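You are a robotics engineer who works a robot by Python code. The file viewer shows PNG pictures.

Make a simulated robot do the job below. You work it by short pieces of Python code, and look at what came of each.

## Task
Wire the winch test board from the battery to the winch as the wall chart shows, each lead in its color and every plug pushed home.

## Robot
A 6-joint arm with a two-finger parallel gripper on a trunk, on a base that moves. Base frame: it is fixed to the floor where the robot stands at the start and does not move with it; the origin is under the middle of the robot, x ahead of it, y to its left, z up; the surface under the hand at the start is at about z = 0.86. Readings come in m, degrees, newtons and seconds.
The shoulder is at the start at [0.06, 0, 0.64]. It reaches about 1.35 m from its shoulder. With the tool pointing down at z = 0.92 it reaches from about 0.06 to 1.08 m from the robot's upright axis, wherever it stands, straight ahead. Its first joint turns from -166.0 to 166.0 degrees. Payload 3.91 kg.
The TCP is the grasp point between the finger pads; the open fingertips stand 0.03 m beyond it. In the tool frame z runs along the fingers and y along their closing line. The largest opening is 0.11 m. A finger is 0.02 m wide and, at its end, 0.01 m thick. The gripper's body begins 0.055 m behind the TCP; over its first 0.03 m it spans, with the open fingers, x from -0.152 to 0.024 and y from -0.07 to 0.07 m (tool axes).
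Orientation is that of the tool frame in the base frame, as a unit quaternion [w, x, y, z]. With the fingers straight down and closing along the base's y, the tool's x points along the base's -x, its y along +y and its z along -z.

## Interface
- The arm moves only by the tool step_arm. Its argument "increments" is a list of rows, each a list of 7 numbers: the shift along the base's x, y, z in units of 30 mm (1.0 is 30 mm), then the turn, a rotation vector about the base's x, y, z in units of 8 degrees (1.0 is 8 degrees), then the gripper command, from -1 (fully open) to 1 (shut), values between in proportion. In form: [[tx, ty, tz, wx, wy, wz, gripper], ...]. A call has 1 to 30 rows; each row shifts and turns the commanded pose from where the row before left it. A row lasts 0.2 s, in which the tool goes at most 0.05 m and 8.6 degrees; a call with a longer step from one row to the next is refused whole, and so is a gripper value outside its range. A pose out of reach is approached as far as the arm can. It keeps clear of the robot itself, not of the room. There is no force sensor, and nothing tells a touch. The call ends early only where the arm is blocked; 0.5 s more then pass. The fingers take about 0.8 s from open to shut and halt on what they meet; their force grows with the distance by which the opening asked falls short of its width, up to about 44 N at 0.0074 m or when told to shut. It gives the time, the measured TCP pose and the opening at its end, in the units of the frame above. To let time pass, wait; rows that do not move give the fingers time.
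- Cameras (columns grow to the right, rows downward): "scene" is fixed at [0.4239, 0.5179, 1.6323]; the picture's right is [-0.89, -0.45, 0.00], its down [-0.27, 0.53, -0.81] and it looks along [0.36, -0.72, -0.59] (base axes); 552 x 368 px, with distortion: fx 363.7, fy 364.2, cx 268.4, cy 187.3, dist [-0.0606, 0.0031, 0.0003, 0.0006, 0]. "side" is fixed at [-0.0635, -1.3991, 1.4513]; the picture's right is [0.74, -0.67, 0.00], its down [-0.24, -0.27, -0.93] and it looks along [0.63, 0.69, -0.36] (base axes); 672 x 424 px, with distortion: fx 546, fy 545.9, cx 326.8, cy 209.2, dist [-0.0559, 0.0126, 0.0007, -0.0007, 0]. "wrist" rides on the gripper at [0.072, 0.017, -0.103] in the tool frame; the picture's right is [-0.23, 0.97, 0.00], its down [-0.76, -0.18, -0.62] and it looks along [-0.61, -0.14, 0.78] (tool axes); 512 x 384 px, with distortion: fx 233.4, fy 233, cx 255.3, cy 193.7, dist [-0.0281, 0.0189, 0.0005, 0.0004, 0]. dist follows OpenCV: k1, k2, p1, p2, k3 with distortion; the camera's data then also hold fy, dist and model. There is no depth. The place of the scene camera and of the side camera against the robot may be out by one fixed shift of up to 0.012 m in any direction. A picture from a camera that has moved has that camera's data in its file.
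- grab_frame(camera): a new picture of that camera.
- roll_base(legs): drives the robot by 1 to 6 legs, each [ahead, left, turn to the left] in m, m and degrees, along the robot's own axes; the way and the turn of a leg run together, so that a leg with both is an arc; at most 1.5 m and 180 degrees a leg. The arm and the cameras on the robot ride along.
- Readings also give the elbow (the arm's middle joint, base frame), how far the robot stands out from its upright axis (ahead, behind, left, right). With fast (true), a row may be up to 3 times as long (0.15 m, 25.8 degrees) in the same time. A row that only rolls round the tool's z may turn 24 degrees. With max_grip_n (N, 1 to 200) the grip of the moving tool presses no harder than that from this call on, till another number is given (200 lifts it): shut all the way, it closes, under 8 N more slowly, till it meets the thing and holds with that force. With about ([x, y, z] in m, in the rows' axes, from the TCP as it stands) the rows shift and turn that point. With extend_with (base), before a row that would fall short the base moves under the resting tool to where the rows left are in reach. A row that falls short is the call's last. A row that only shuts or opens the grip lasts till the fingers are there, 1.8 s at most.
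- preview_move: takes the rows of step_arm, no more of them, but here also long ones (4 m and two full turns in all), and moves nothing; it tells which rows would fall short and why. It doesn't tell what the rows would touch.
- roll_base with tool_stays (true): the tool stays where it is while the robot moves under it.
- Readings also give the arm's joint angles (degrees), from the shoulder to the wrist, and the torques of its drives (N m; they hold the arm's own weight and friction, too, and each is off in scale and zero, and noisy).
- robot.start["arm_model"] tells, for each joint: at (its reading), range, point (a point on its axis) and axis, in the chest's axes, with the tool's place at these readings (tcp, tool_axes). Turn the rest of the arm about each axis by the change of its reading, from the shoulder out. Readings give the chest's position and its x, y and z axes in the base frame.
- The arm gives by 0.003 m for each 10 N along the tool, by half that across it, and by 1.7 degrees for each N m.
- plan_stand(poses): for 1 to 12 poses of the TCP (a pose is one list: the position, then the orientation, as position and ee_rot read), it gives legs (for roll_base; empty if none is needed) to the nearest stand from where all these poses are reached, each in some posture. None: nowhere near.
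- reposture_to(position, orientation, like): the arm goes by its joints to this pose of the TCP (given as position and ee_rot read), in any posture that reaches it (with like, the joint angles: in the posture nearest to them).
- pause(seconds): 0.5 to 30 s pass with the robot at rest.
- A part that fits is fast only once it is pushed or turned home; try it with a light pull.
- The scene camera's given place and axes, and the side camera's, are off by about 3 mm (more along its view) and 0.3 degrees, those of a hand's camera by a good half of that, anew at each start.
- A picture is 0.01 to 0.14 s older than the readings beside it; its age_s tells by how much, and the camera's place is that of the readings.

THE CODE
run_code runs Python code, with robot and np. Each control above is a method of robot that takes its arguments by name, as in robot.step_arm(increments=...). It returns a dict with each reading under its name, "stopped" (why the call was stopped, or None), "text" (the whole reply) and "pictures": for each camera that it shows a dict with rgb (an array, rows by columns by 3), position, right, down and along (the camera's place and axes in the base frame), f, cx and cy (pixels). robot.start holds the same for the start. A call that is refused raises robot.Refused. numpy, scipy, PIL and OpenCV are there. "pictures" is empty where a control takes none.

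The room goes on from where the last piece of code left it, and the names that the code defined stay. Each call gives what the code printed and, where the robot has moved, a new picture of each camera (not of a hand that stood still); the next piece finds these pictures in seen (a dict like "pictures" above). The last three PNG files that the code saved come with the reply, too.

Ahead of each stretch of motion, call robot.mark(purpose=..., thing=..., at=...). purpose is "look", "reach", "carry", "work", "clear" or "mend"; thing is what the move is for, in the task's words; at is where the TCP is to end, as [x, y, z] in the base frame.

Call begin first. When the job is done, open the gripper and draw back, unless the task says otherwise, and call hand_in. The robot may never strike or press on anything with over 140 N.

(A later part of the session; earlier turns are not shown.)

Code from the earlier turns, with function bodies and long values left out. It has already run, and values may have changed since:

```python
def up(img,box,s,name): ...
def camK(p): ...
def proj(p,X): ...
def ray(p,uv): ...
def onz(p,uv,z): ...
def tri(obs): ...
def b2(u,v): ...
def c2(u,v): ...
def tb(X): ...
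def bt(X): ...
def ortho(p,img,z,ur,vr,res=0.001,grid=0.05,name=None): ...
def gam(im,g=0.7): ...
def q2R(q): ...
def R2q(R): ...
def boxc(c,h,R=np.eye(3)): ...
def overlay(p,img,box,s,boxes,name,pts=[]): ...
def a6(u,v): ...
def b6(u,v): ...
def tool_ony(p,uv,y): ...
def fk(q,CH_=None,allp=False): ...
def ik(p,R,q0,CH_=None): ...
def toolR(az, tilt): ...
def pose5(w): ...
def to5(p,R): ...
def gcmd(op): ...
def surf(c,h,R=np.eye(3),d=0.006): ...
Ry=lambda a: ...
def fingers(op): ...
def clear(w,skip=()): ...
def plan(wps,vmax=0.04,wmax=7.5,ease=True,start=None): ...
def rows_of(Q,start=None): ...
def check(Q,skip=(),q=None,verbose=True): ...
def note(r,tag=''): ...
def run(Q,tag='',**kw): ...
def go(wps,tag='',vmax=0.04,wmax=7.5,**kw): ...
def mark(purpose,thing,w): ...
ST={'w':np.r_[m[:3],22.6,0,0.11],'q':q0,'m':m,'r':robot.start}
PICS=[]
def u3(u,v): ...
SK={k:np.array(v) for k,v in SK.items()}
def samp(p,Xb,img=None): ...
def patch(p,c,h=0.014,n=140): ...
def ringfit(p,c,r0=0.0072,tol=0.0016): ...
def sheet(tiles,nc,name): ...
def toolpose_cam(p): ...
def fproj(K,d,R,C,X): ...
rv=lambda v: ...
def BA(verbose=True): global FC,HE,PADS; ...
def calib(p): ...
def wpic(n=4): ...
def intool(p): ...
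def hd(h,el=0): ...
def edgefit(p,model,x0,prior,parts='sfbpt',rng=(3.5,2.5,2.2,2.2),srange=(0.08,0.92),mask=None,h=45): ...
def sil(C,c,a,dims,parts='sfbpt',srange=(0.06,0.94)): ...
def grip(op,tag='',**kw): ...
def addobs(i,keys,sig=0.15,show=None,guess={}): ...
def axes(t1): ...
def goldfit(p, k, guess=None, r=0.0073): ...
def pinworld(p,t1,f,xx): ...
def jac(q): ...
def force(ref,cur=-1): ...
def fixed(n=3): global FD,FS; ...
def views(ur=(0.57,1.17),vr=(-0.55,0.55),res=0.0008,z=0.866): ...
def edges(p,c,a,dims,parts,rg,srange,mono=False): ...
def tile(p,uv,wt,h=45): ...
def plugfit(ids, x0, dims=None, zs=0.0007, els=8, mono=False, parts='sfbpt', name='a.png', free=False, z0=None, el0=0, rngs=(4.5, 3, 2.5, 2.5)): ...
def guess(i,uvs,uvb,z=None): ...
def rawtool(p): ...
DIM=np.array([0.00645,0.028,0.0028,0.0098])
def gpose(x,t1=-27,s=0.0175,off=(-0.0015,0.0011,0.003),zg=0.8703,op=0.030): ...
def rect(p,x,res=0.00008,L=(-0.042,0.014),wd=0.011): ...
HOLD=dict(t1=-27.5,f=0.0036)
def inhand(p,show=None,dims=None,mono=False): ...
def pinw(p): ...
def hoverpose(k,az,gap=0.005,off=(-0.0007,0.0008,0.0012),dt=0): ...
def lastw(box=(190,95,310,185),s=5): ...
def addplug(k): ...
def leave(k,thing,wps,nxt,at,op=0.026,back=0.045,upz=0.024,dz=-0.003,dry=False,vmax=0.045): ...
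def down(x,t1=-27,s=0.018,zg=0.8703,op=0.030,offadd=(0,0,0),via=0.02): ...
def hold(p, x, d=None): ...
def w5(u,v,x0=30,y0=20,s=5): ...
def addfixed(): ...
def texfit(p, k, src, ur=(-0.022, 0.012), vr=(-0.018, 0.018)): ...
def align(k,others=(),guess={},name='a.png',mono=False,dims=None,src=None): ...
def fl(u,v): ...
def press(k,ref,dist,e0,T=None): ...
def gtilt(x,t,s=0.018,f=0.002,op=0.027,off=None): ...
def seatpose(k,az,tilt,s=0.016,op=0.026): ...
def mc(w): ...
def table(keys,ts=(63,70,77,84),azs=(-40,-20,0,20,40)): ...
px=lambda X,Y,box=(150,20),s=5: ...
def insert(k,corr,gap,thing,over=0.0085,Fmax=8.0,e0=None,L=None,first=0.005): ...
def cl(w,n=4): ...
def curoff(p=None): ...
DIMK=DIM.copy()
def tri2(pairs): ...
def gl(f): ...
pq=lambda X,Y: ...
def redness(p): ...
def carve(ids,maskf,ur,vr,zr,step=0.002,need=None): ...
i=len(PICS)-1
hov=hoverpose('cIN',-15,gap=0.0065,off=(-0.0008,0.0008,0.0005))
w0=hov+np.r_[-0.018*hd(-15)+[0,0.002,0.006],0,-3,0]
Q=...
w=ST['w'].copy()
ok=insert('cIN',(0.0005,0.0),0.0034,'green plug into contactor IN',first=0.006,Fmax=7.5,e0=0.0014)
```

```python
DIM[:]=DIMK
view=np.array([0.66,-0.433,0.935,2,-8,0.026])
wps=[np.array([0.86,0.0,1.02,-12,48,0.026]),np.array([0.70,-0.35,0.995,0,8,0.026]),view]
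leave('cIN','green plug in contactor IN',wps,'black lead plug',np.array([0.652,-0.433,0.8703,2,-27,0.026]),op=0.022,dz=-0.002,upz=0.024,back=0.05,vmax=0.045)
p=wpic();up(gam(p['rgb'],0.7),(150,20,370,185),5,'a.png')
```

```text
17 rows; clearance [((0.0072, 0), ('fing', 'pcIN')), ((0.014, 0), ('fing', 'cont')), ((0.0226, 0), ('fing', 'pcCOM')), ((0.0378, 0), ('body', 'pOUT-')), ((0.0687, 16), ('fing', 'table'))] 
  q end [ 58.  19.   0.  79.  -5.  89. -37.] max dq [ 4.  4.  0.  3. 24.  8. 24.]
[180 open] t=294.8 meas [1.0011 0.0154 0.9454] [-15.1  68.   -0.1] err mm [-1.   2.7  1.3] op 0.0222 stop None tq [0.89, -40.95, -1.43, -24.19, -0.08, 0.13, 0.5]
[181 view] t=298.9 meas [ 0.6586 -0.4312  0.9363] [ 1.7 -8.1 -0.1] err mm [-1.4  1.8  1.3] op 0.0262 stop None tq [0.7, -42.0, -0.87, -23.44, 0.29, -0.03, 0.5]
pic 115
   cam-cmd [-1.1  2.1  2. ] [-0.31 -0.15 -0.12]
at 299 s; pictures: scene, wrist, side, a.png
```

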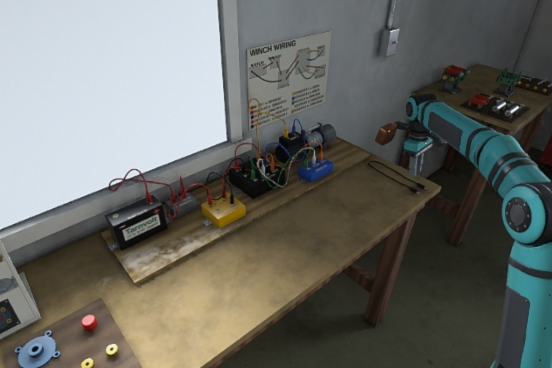

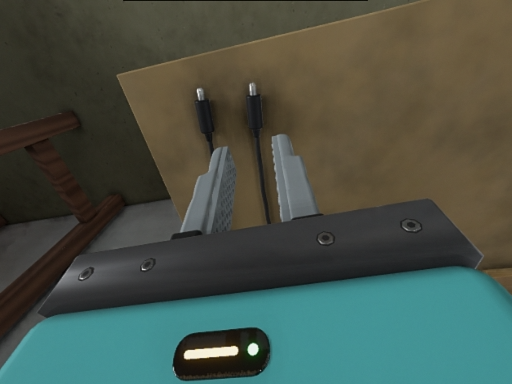

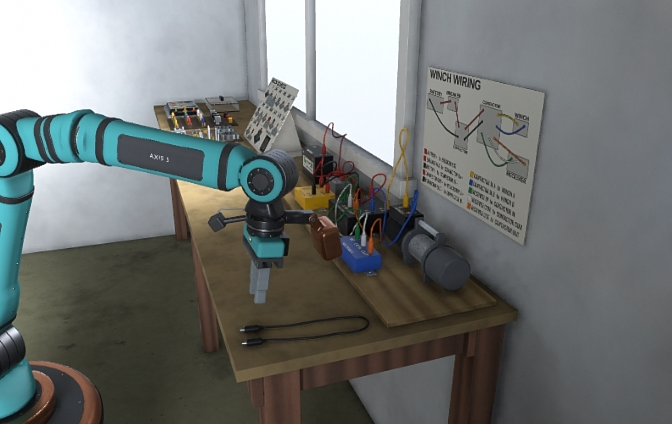

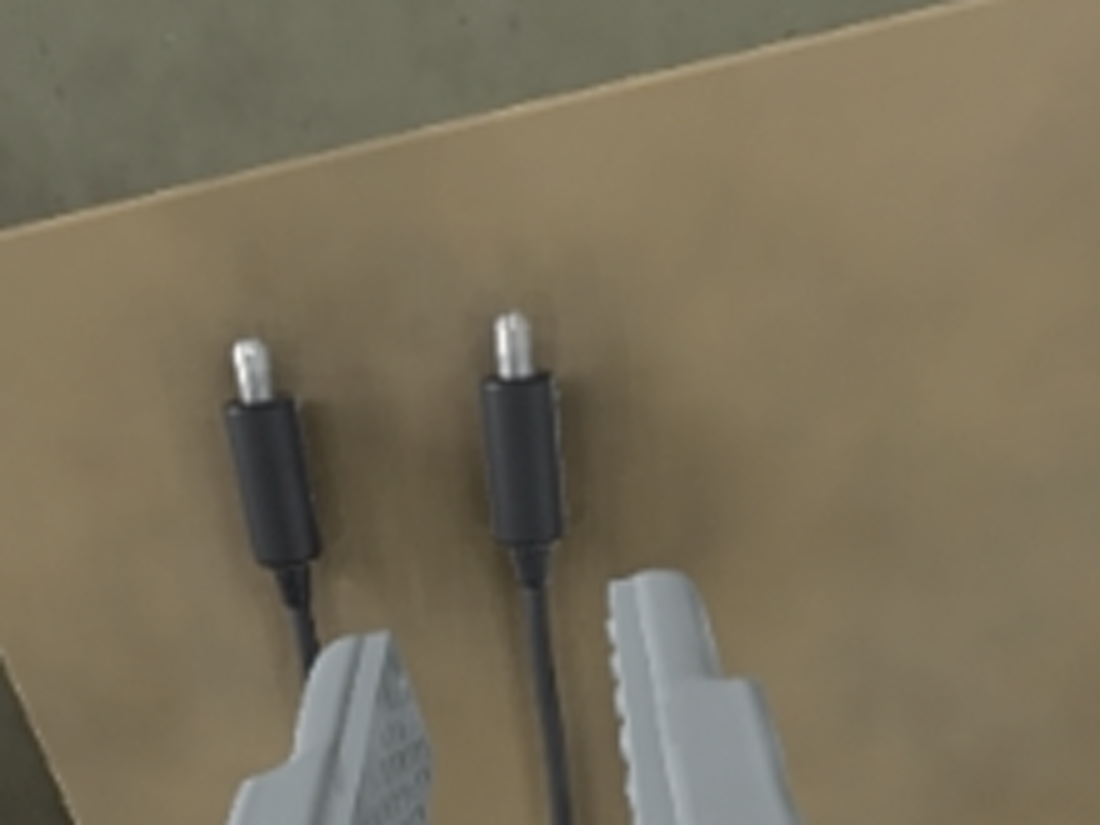

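```python
i=115
x1,dd=plugfit([i],guess(i,px(517,378),px(528,540)),els=0.3,mono=True,name=None);print(x1)
p=down(x1,t1=-27,s=0.0168,op=0.026,zg=0.8707,offadd=(0,-0.0008,0));j=len(PICS)-1
x,dd=plugfit([i,j],x1,els=0.3,mono=True);hold(p,x,dd[1]*[1,1,0])
```

```text
plug [ 0.6312 -0.4287  0.8656] head 174.0 el -0.0 sd [0.5 0.5 0.9 0.5 0.3] dims [ 6.   27.39  2.89  9.71] d [-0.  -0.  -0.2] res 0.07
[  0.6312  -0.4287   0.8656 173.9946  -0.005 ]
grasp cmd [  0.649   -0.4317   0.8687  -6.0054 -27.       0.026 ]
5 rows; clearance [((-0.0003, 4), ('fing', 'table')), ((0.0199, 4), ('brk', 'table')), ((0.0678, 4), ('brk', 'board')), ((0.0691, 4), ('body', 'table'))] 
  q end [ 56.  25.   0.  78. -12. 101. -27.] max dq [1. 2. 0. 0. 2. 3. 4.]
[182 at] t=300.5 meas [ 0.6479 -0.4301  0.8708] [ -6.  -27.1  -0.1] err mm [-1.1  1.6  2.1] op 0.0262 stop None tq [0.81, -47.19, -1.56, -23.45, 0.11, 0.28, 0.37]
pic 116
   cam-cmd [-1.6  2.5  2.5] [ 0.02 -0.13 -0.09]
plug [ 0.6308 -0.4286  0.866 ] head 174.3 el -0.0 sd [0.5 0.4 0.7 0.4 0.3] dims [ 6.05 27.66  2.93  9.79] d [ 0.3 -0.2 -0.9 -0.3  0.2  1.1] res 0.08
hold t1 -27.2 f 5.2 s 17.0 y -0.9 yaw -0.3
at 300 s; pictures: scene, wrist, side, a.png
```

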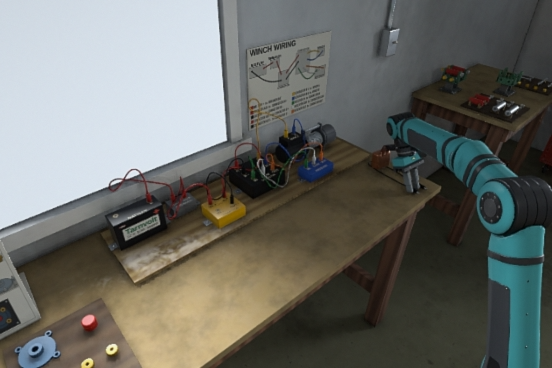

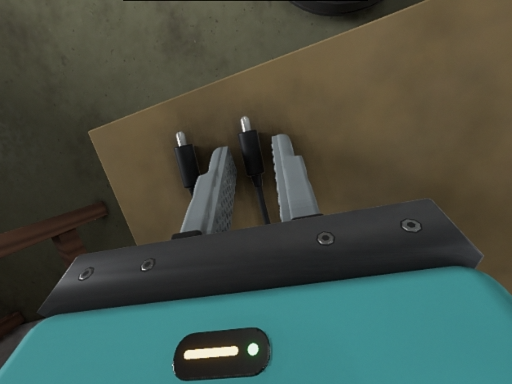

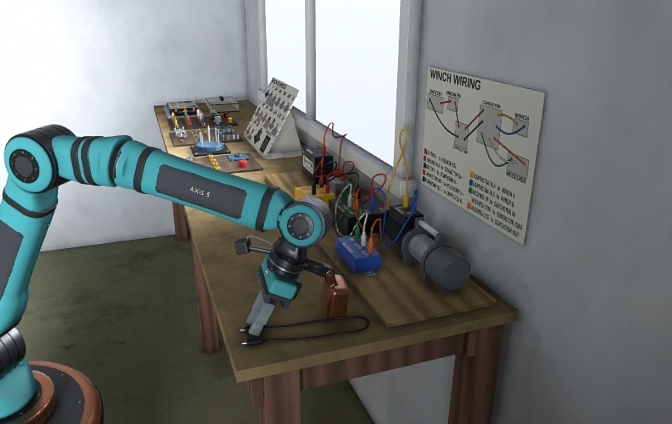

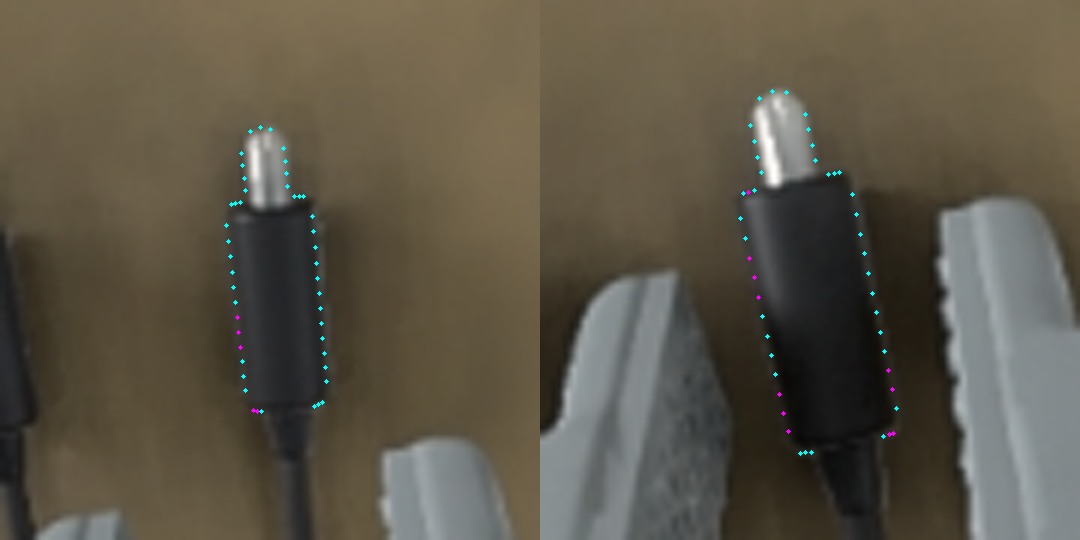

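```python
z0_=ST['m'][2];grip(0,'close');HOLD['f']=0.0048+0.5*(ST['m'][2]-z0_);print(HOLD)
w=ST['w'].copy()
Q=plan([w+[0.006,0.004,0.035,0,3,0],np.array([0.69,-0.31,0.97,-8,-14,0]),np.array([0.715,0.0,0.99,-8,0,0]),np.array([0.745,0.32,1.0,-4,12,0]),np.array([0.87,0.47,1.03,2,30,0])],vmax=0.046);check(Q)
mark('carry','black lead plug to battery minus',seatpose('bat-',5,63));run(Q,'arc')
views((0.58,1.12),(-0.05,0.62),0.0007)
```

```text
[183 close] t=301.2 meas [ 0.6476 -0.4288  0.8703] [ -6.  -27.2  -0. ] err mm [-1.4  2.9  1.6] op 0.0109 stop None tq [1.11, -48.27, -1.31, -23.21, 0.17, 0.45, 0.36]
{'t1': -27.15889940561589, 'f': np.float64(0.004513465010973245), 's': 0.01700438667315214, 'y': 0.0}
24 rows; clearance [((0.0199, 0), ('fing', 'table')), ((0.044, 0), ('brk', 'table')), ((0.0848, 0), ('brk', 'board')), ((0.0906, 0), ('body', 'table')), ((0.1286, 3), ('brk', 'recv'))] 
  q end [-10.  24.   0.  64. -16.  66.  33.] max dq [4. 3. 0. 5. 2. 2. 4.]
[184 arc] t=306.7 meas [0.8683 0.4736 1.0287] [ 1.8 29.8 -0.1] err mm [-1.7  3.6 -1.3] op 0.011 stop None tq [1.29, -48.75, -1.88, -23.97, 0.36, -0.77, 0.38]
at 307 s; pictures: scene, wrist, side, a.png, b.png
```

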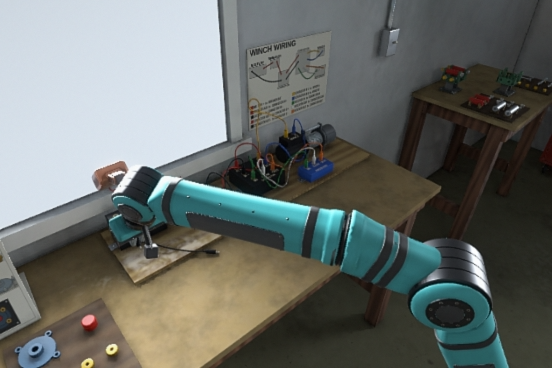

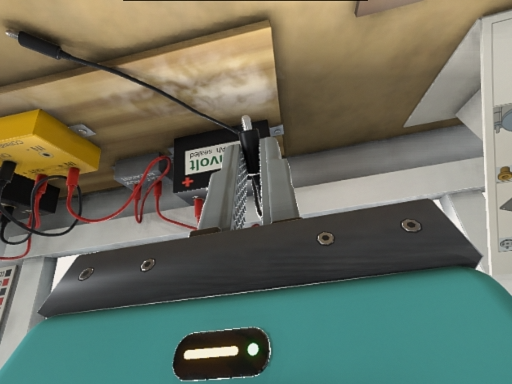

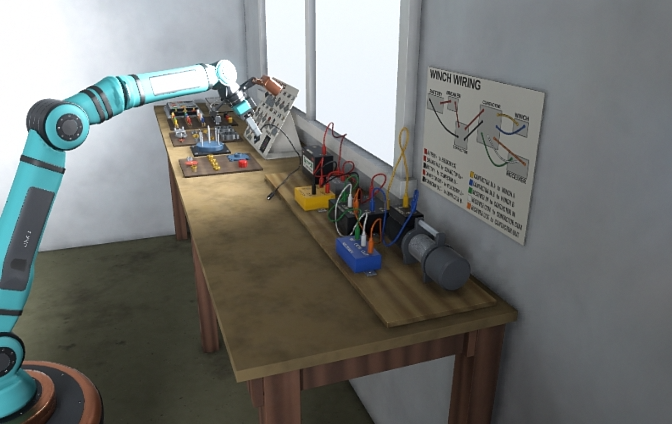

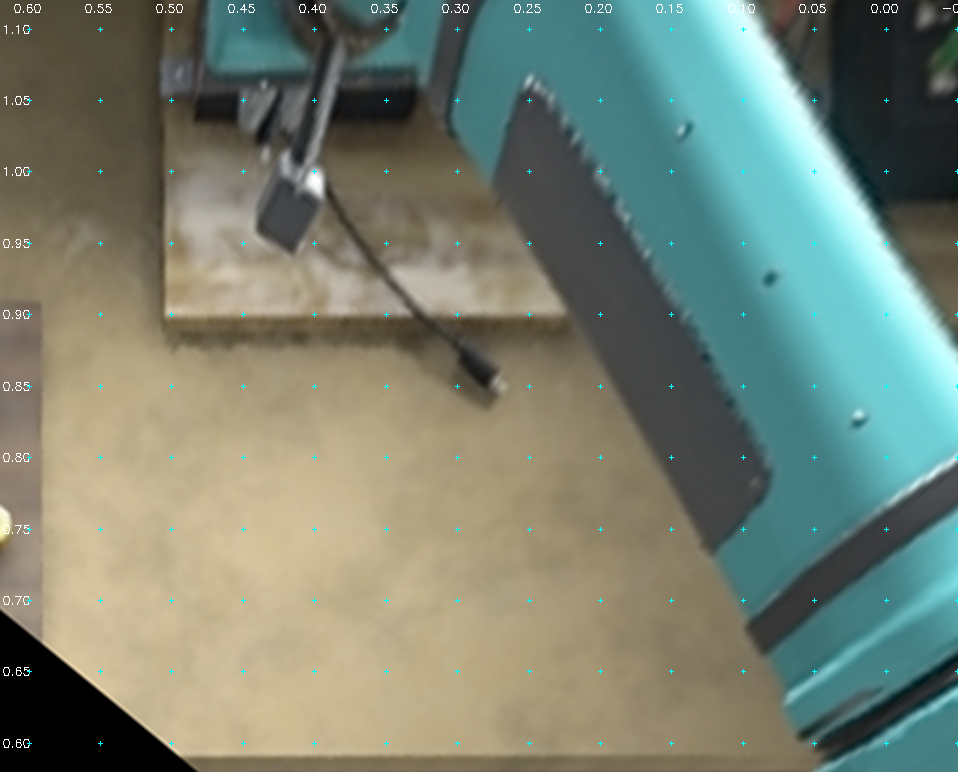

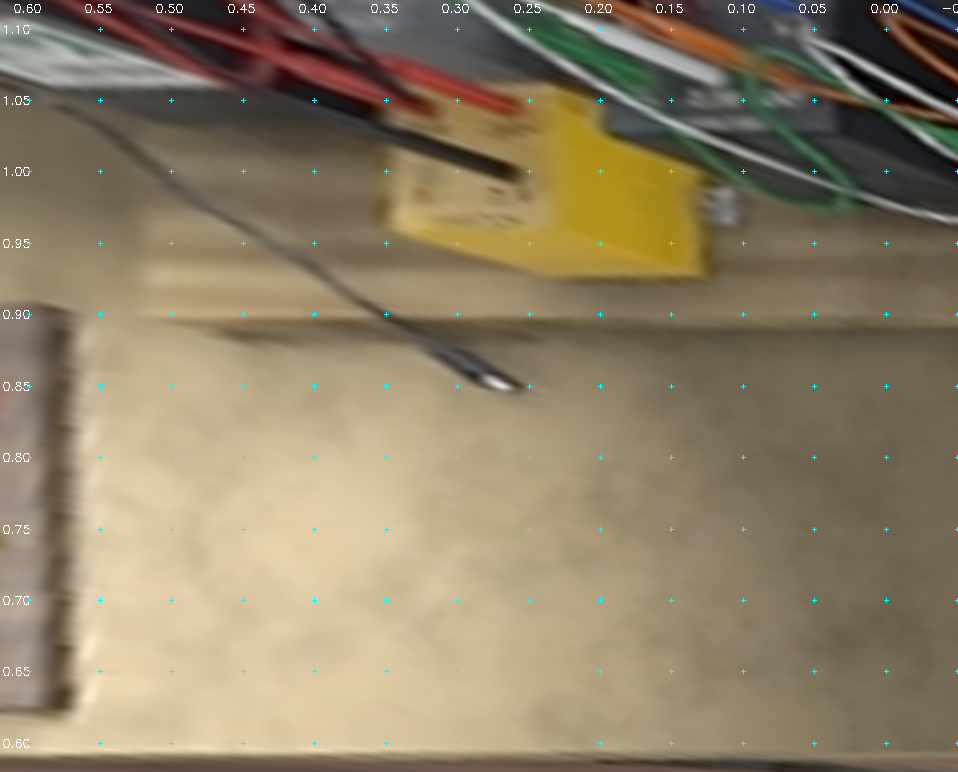

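```python
mid=np.array([1.0,0.472,1.045,-8,50,0])
Q=plan([np.array([0.93,0.48,1.045,-4,44,0]),mid],vmax=0.03);check(Q)
run(Q,'midbat-');p=wpic();i=len(PICS)-1
inhand(p,mono=True)
overlay(p,gam(p['rgb']),(100,10,400,235),4,[],'a.png',[bt(SK[k]) for k in('bat-',)])
```

```text
6 rows; clearance [((0.0749, 5), ('fing', 'batt')), ((0.1114, 5), ('fing', 'sill')), ((0.1127, 5), ('brk', 'frame')), ((0.1132, 5), ('fing', 'pbat+')), ((0.1533, 0), ('fing', 'board'))] 
  q end [ -9.  33.   0.  53. -36.  57.  50.] max dq [1. 2. 0. 3. 6. 4. 5.]
[185 midbat-] t=309.0 meas [0.9973 0.4741 1.045 ] [-7.9 49.8  0.1] err mm [-2.7  2.1  0. ] op 0.011 stop None tq [1.11, -56.11, -1.02, -23.64, -0.45, -0.99, 0.41]
pic 117
   cam-cmd [-2.5  2.1  0.6] [ 0.09 -0.29  0.07]
in hand s 17.5 y -0.2
at 309 s; pictures: scene, wrist, side, a.png
```

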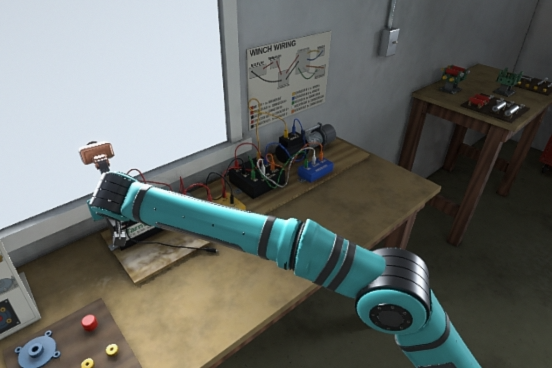

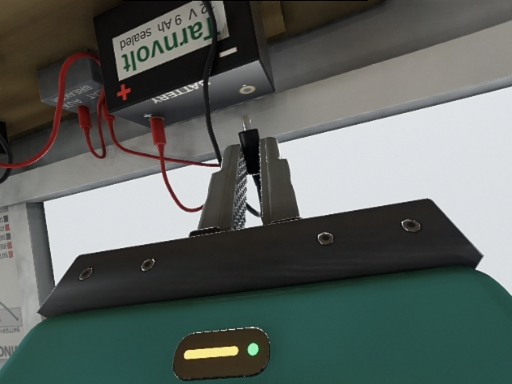

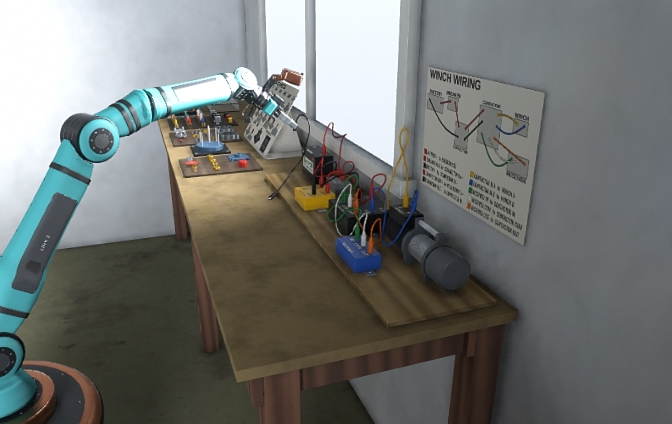

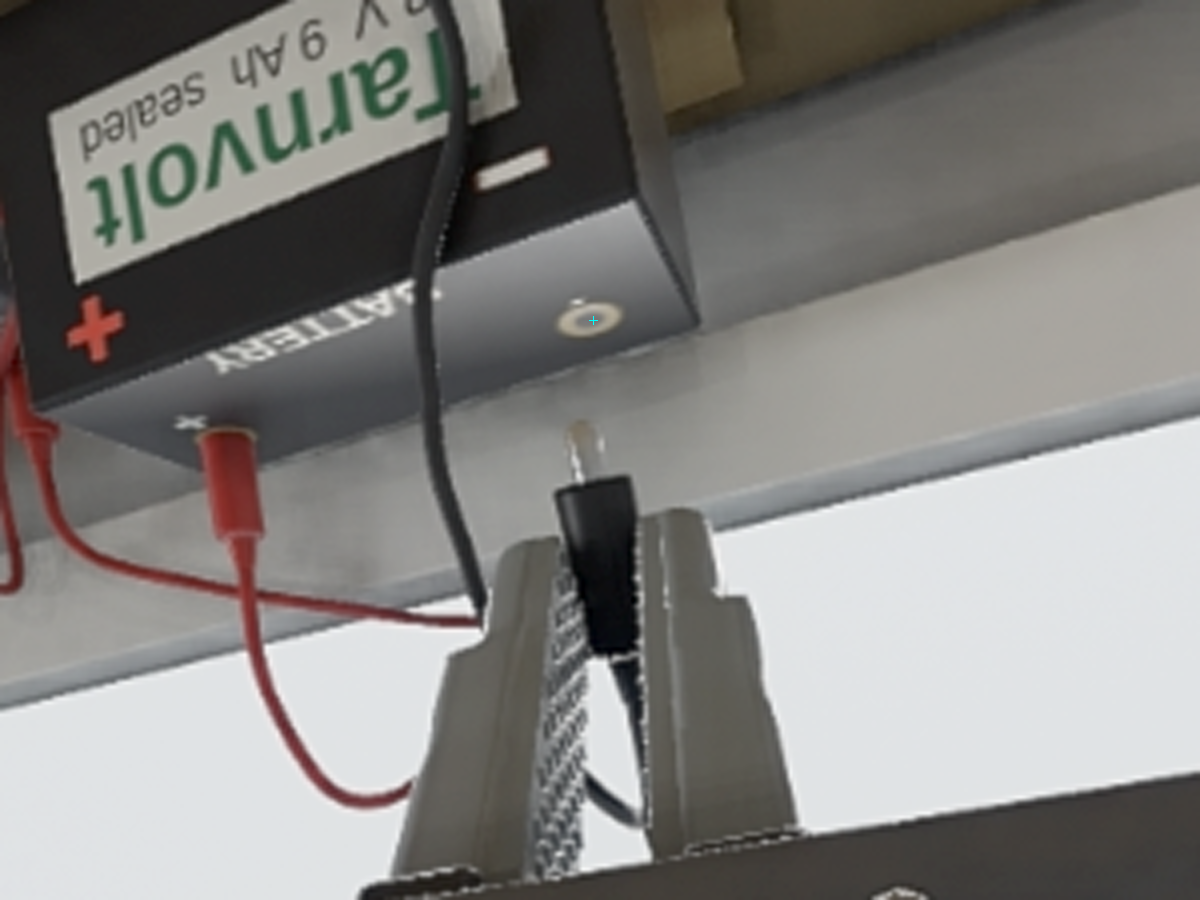

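```python
addobs(i,['bat-'],show='b.png');BA(False)
hov=hoverpose('bat-',-8,gap=0.006,off=(-0.0012,0.0012,0.0005));print(hov)
Q=plan([hov+np.r_[-0.012*hd(-8)+[0,0,0.016],0,-3,0],hov],vmax=0.022,wmax=7);check(Q);run(Q,'hovbat-');wpic();d=align('bat-',mono=True)
```

```text
117 bat- d mm [-0.8 -0.7  0. ] r 7.29 e 0.09
[ 1.0631  0.4618  1.     -8.     62.8411  0.    ]
6 rows; clearance [((0.0218, 5), ('fing', 'batt')), ((0.0456, 5), ('fing', 'sill')), ((0.0656, 5), ('fing', 'frame')), ((0.0683, 5), ('body', 'batt')), ((0.0828, 3), ('fing', 'pbat+'))] 
  q end [ -8.  36.   0.  58. -53.  43.  64.] max dq [0. 1. 0. 1. 4. 3. 4.]
[186 hovbat-] t=310.7 meas [1.0606 0.4646 1.    ] [-7.9 62.4  0. ] err mm [-2.5  2.9  0. ] op 0.011 stop None tq [0.49, -57.87, -0.84, -23.5, -0.56, -0.64, 0.45]
pic 118
   cam-cmd [-2.5  2.9  1. ] [ 0.05 -0.39 -0.01]
in hand s 17.5 y -0.3
bat- [240.3 105.4] [0. 0.]
socket [1.0664 0.4621 0.9672] tip-socket mm [-1.6  1.6  6.5] fwd -1.8 left 1.4 axis [-0.007  0.001 -1.   ]
at 311 s; pictures: scene, wrist, side, b.png, a.png
```

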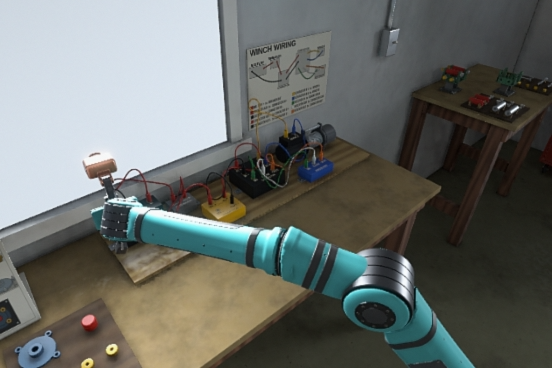

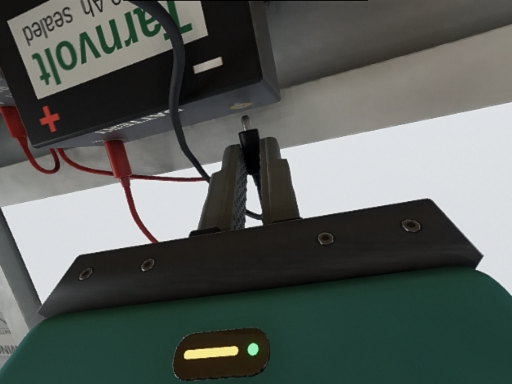

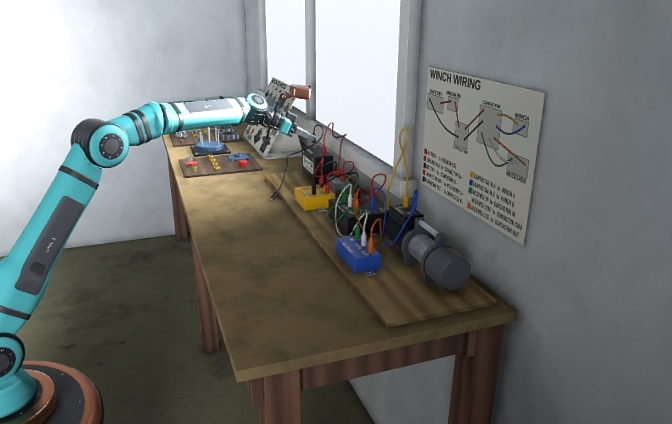

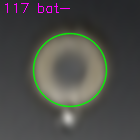

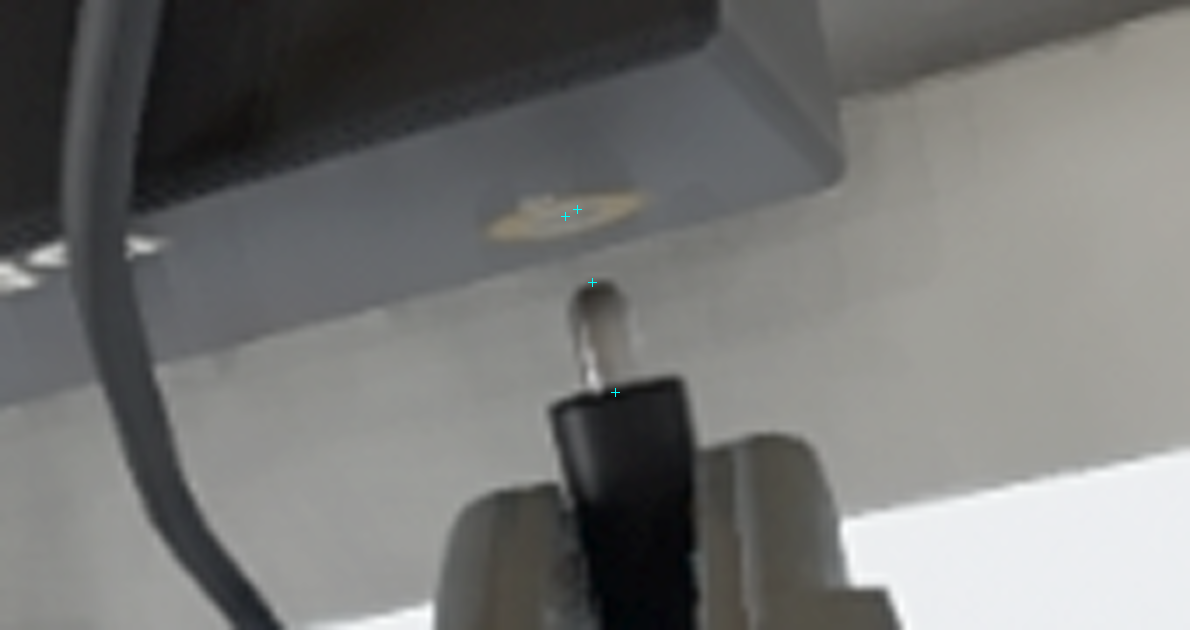

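```python
ok=insert('bat-',(0.0008,-0.0009),0.007,'black plug into battery minus',e0=0.0013);print(ok)
```

```text
[187 enter bat-] t=311.8 meas [1.0624 0.4626 0.9914] [-7.9 63.1  0.1] err mm [-1.5  1.7  3.4] op 0.0109 stop None tq [0.45, -53.63, -1.35, -21.19, 0.19, -0.41, 0.51]
   F [-0.5 -0.3  3.7] dz 2.1 pin in by pose 3.1
[188 press bat-] t=312.7 meas [1.062  0.4628 0.985 ] [-7.8 63.6  0.2] err mm [-1.9  1.9 10.3] op 0.0109 stop None tq [-0.08, -42.57, -1.23, -12.91, 1.58, 1.22, 0.5]
   F [ 3.6  1.1 15. ]
   shoulder gap by pose 0.3 mm
[189 pull bat-] t=313.6 meas [1.0624 0.4627 0.9842] [-8.1 62.4 -0.1] err mm [-1.5  1.8 -1.8] op 0.0109 stop None tq [-0.55, -63.4, -1.29, -28.8, -1.63, -1.85, 0.67]
   F [-3.7 -2.5 -6.6] rose -0.8 mm
True
at 314 s; pictures: scene, wrist, side, a.png
```

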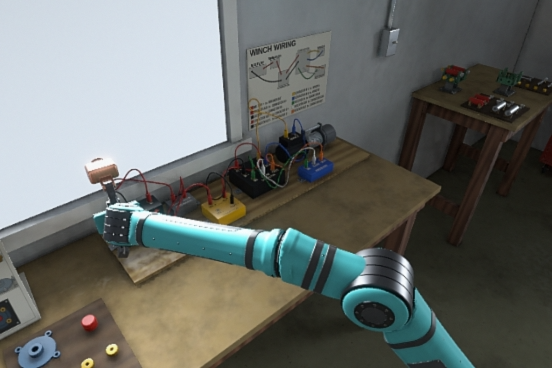

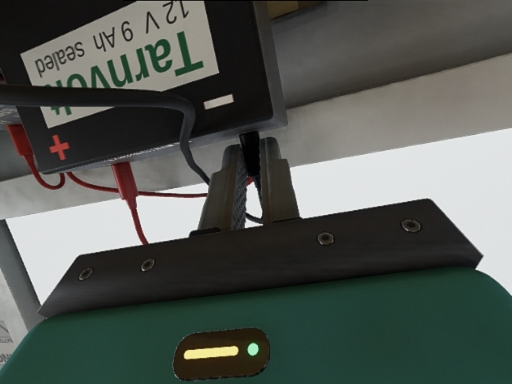

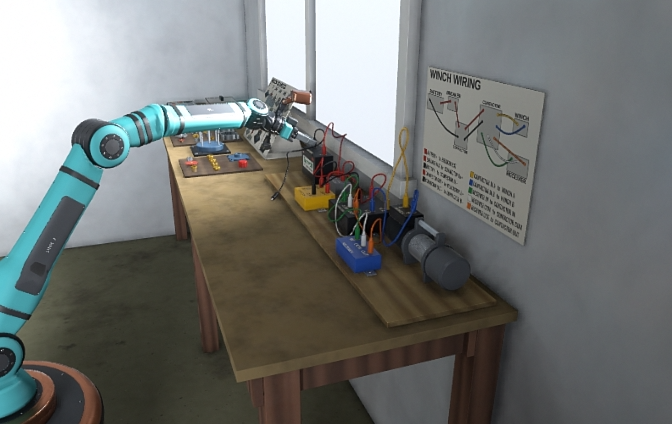

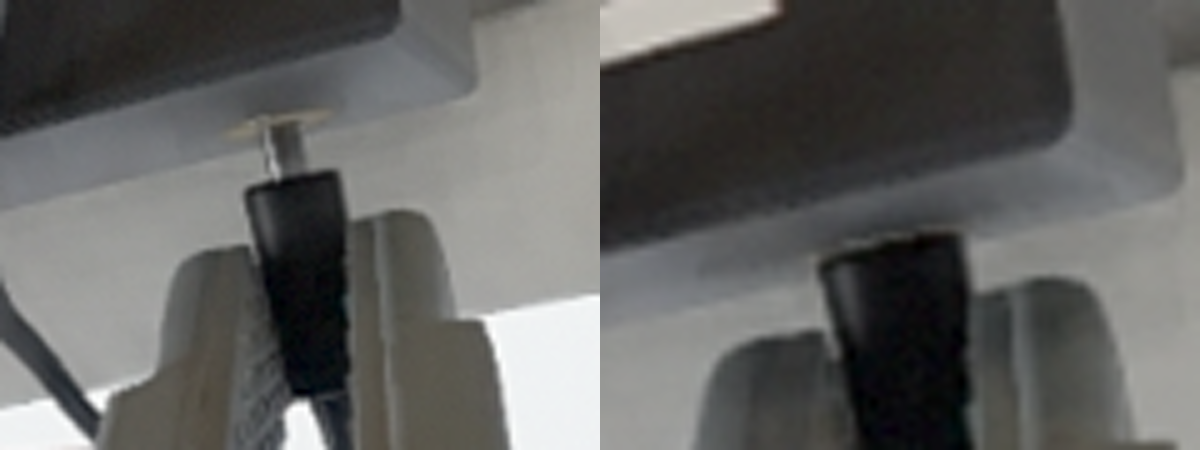

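```python
addplug('bat-');fixed()
up(gam(FD['rgb'],.7),(255,115,345,215),9,'a.png')
print(tb(onz(FD,(271.5,200),0.8628)))
```

```text
[0.8583 0.256  0.8628]
at 314 s; pictures: a.png
```

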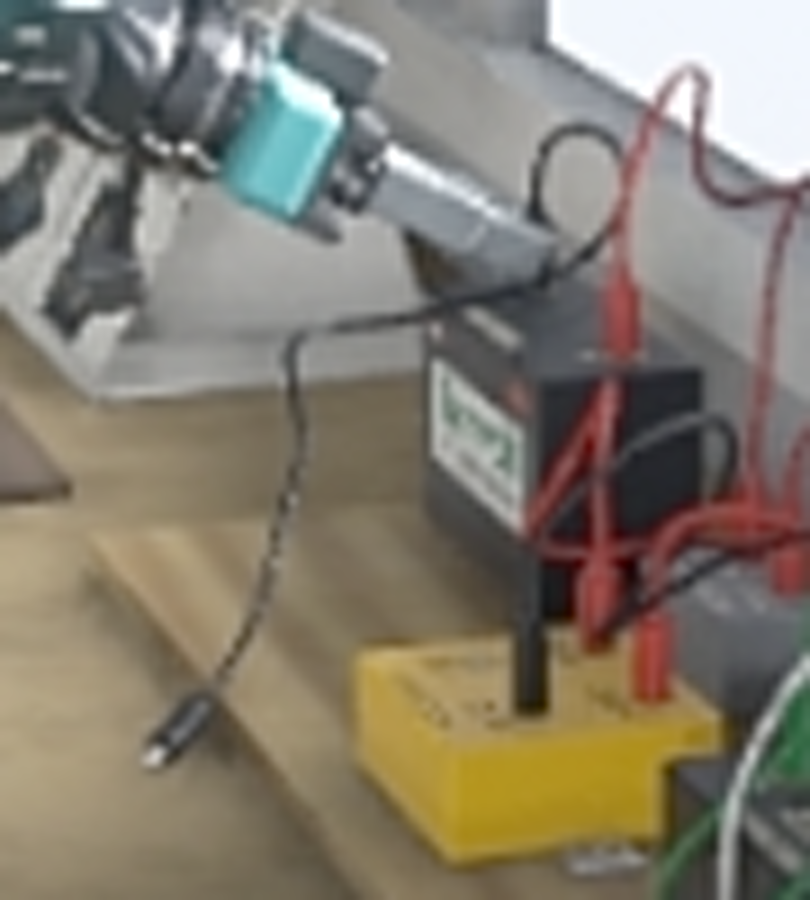

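```python
view=np.array([0.869,0.268,0.942,44,8,0.026])
wps=[np.array([0.945,0.42,1.035,8,44,0.026]),np.array([0.88,0.30,1.0,36,18,0.026]),view]
leave('bat-','black plug in battery minus',wps,'black lead tail plug',np.array([0.877,0.275,0.876,45,-2,0.024]),op=0.024,dz=-0.002,upz=0.028,back=0.045,vmax=0.04)
p=wpic();up(gam(p['rgb'],0.9),(150,10,370,175),5,'a.png')
```

```text
13 rows; clearance [((0.0054, 0), ('fing', 'pbat-')), ((0.0158, 0), ('fing', 'batt')), ((0.0574, 12), ('fing', 'conn')), ((0.0585, 0), ('fing', 'sill')), ((0.0653, 12), ('fing', 'board'))] 
  q end [  7.  23.   0.  72.   4.  78. -29.] max dq [ 2.  4.  0.  3. 11.  6. 13.]
[190 open] t=314.5 meas [1.0628 0.4629 0.9841] [-8.1 62.8 -0. ] err mm [-1.1  2.1  0.1] op 0.0241 stop None tq [0.46, -58.21, -1.02, -23.26, -0.55, -0.57, 0.52]
[191 view] t=318.1 meas [0.8673 0.27   0.9438] [43.9  8.1  0.1] err mm [-1.7  2.   1.8] op 0.0253 stop None tq [-0.51, -45.52, -0.86, -23.43, 0.56, -0.44, 0.51]
pic 119
   cam-cmd [-1.3  1.6  2.3] [-0.14  0.11  0.01]
at 318 s; pictures: scene, wrist, side, a.png
```

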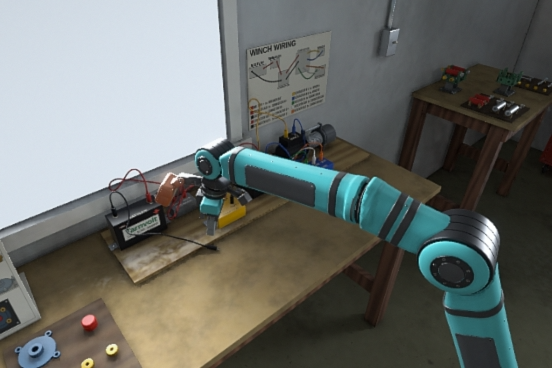

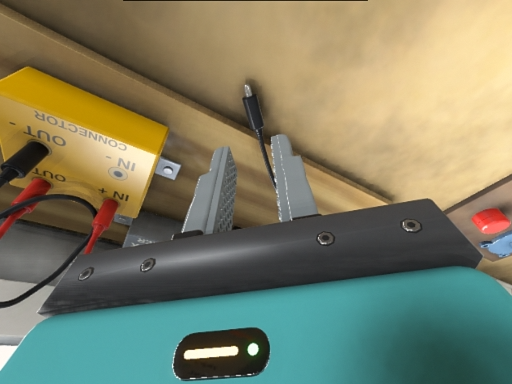

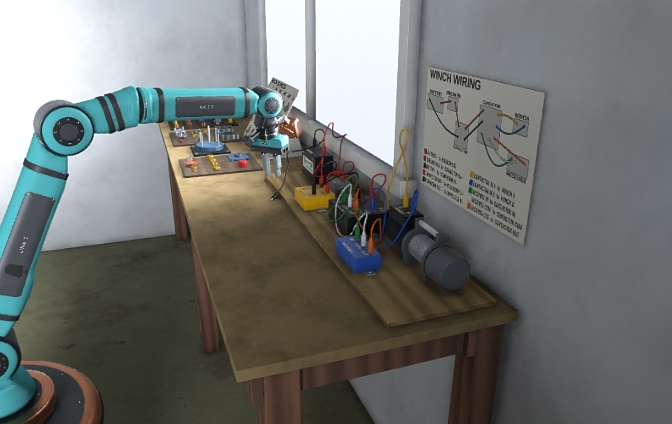

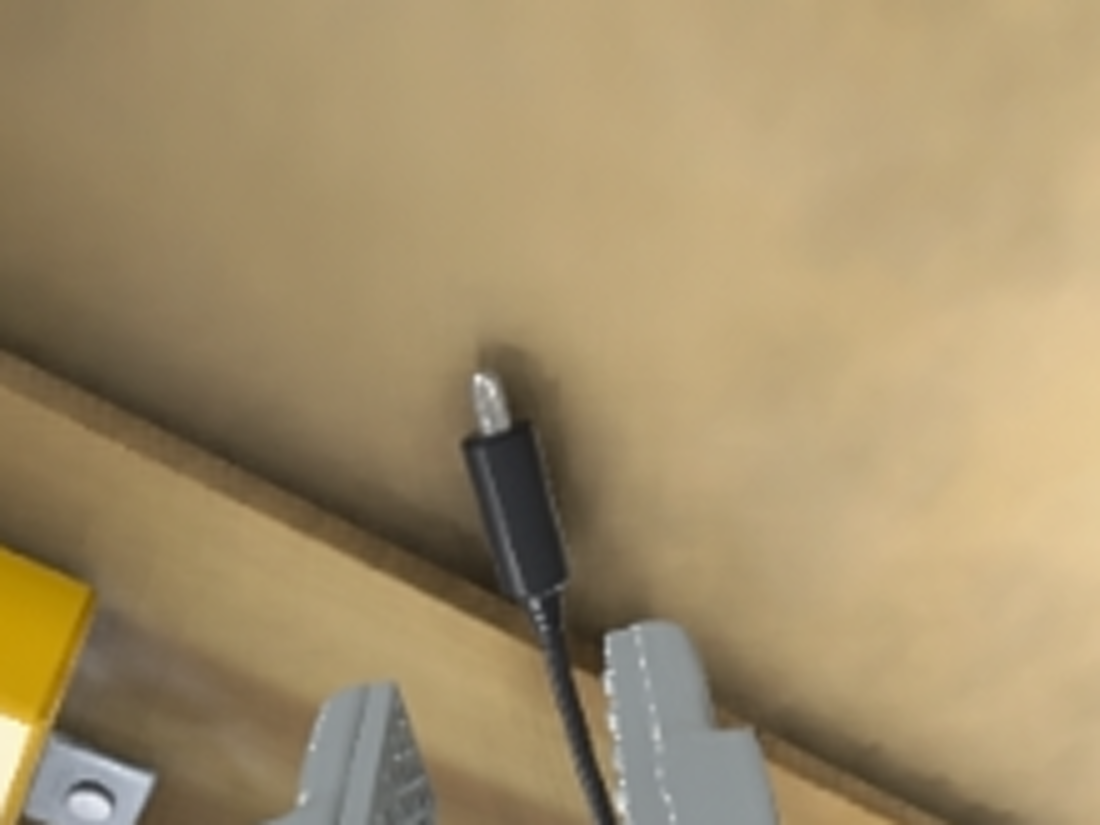

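```python
i=119;fixed();iS,iD=addfixed()
sh=tb(onz(PICS[i],pq(497,432),0.8658));re=tb(onz(PICS[i],pq(540,592),0.874));aa=sh-re
x0=np.r_[sh,np.degrees(np.arctan2(aa[1],aa[0])),-17];print(x0,np.linalg.norm(aa))
xt,dd=plugfit([i,iS,iD],x0,els=15,el0=-17,zs=0.001,mono=True,name='a.png');print(xt,dd)
for X,Y in((100,440),(400,583),(800,778)): print('edge',tb(onz(PICS[i],pq(X,Y),0.872)))
for t in(-14,-10,-6,-2):
    for s_,op in((0.018,0.024),(0.016,0.02)): print(t,s_,gtilt(xt,t,s_,0.004,op,off=np.zeros(3)).round(4),cl(gtilt(xt,t,s_,0.004,op,off=np.zeros(3)),4))
```

```text
[   0.864     0.266     0.8658 -133.7589  -17.    ] 0.028109745253044983
plug [0.8645 0.2666 0.8641] head -133.9 el -22.3 sd [0.7 0.8 1.6 0.5 1.5] dims [ 6.17 28.49  2.84  9.3 ] d [-0.1 -0.7 -0.3 -0.5  0.5 -1.2  1.   0.   2.3] res 0.22
[   0.8645    0.2666    0.8641 -133.8753  -22.2551] [[-0.0001 -0.0007 -0.0003]
 [-0.0005  0.0005 -0.0012]
 [ 0.001   0.      0.0023]]
edge [0.895  0.2089 0.872 ]
edge [0.8945 0.2631 0.872 ]
edge [0.8942 0.3572 0.872 ]
-14 0.018 [  0.875    0.2775   0.8746  46.1247 -14.       0.024 ] [(-4, 'fing', 'board'), (7, 'fing', 'table'), (12, 'brk', 'batt'), (44, 'brk', 'pbat+')]
-14 0.016 [  0.8737   0.2762   0.8739  46.1247 -14.       0.02  ] [(-2, 'fing', 'board'), (7, 'fing', 'table'), (12, 'brk', 'batt'), (44, 'brk', 'pbat+')]
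-10 0.018 [  0.875    0.2775   0.8746  46.1247 -10.       0.024 ] [(-4, 'fing', 'board'), (8, 'fing', 'table'), (21, 'brk', 'batt'), (44, 'body', 'conn')]
-10 0.016 [  0.8737   0.2762   0.8739  46.1247 -10.       0.02  ] [(-1, 'fing', 'board'), (7, 'fing', 'table'), (22, 'brk', 'batt'), (43, 'body', 'conn')]
-6 0.018 [ 0.875   0.2775  0.8746 46.1247 -6.      0.024 ] [(-3, 'fing', 'board'), (9, 'fing', 'table'), (29, 'brk', 'batt'), (43, 'body', 'conn')]
-6 0.016 [ 0.8737  0.2762  0.8739 46.1247 -6.      0.02  ] [(-2, 'fing', 'board'), (8, 'fing', 'table'), (30, 'brk', 'batt'), (42, 'body', 'conn')]
-2 0.018 [ 0.875   0.2775  0.8746 46.1247 -2.      0.024 ] [(-3, 'fing', 'board'), (9, 'fing', 'table'), (37, 'brk', 'batt'), (43, 'body', 'conn')]
-2 0.016 [ 0.8737  0.2762  0.8739 46.1247 -2.      0.02  ] [(-2, 'fing', 'board'), (8, 'fing', 'table'), (38, 'brk', 'batt'), (42, 'body', 'conn')]
at 318 s; pictures: a.png
```

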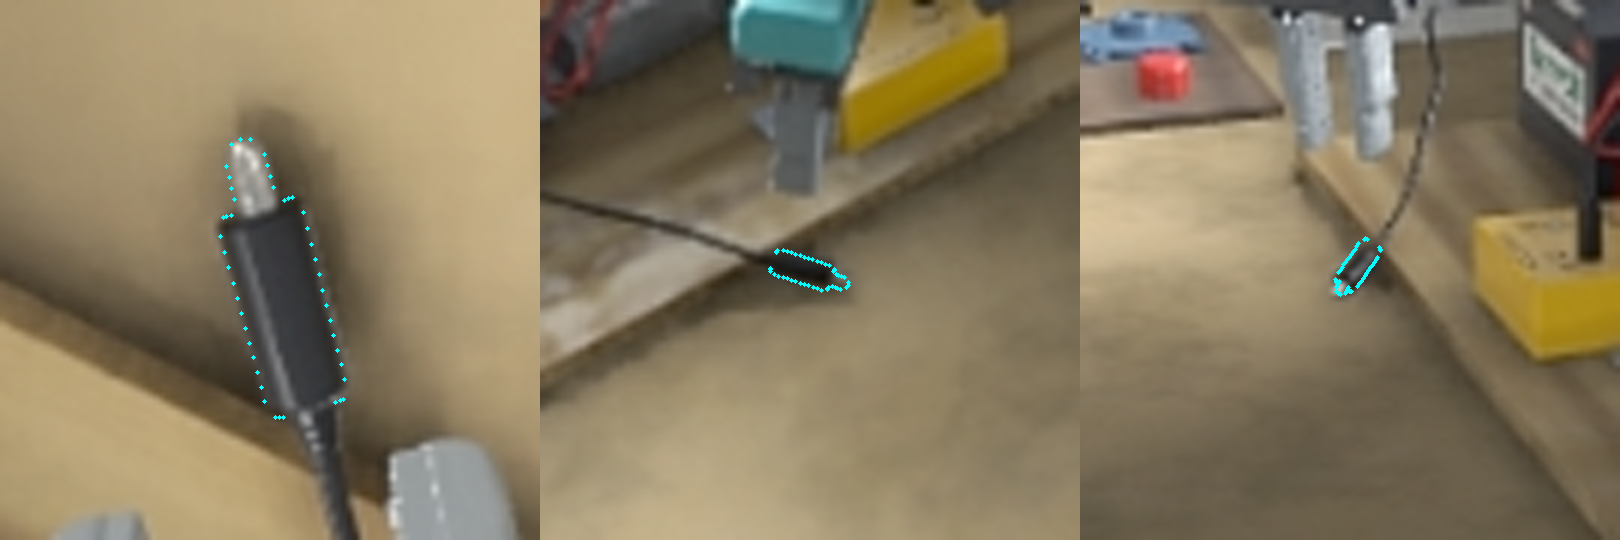

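```python
xa=np.array([0.864,0.266,0.8658,-133.8,-20])
xw,dd=plugfit([i],xa,els=15,el0=-20,zs=0.0003,mono=True,parts='fbpt',name='b.png');print(xw)
xt,dd=plugfit([i,iS,iD],xa,els=15,el0=-20,zs=0.0003,mono=True,name='a.png',rngs=(2.0,1.8,1.6));print(xt,dd)
up(gam(PICS[iS]['rgb'],.7),(190,232,230,262),25,'c.png')
```

```text
plug [0.8637 0.2661 0.8661] head -134.6 el -13.0 sd [0.6 0.6 0.3 1.2 5.1] dims [ 6.61 28.37  2.66  9.72] d [-0.   0.   0.2] res 0.05
[   0.8637    0.2661    0.8661 -134.5635  -13.0285]
plug [0.8639 0.2665 0.8659] head -134.3 el -20.7 sd [0.6 1.  0.3 0.5 1.4] dims [ 6.11 28.71  2.74  9.35] d [-0.2 -1.  -0.3 -0.4  0.9 -1.5  1.2  0.   0.6] res 0.18
[   0.8639    0.2665    0.8659 -134.2604  -20.7478] [[-0.0002 -0.001  -0.0003]
 [-0.0004  0.0009 -0.0015]
 [ 0.0012  0.      0.0006]]
at 318 s; pictures: b.png, a.png, c.png
```

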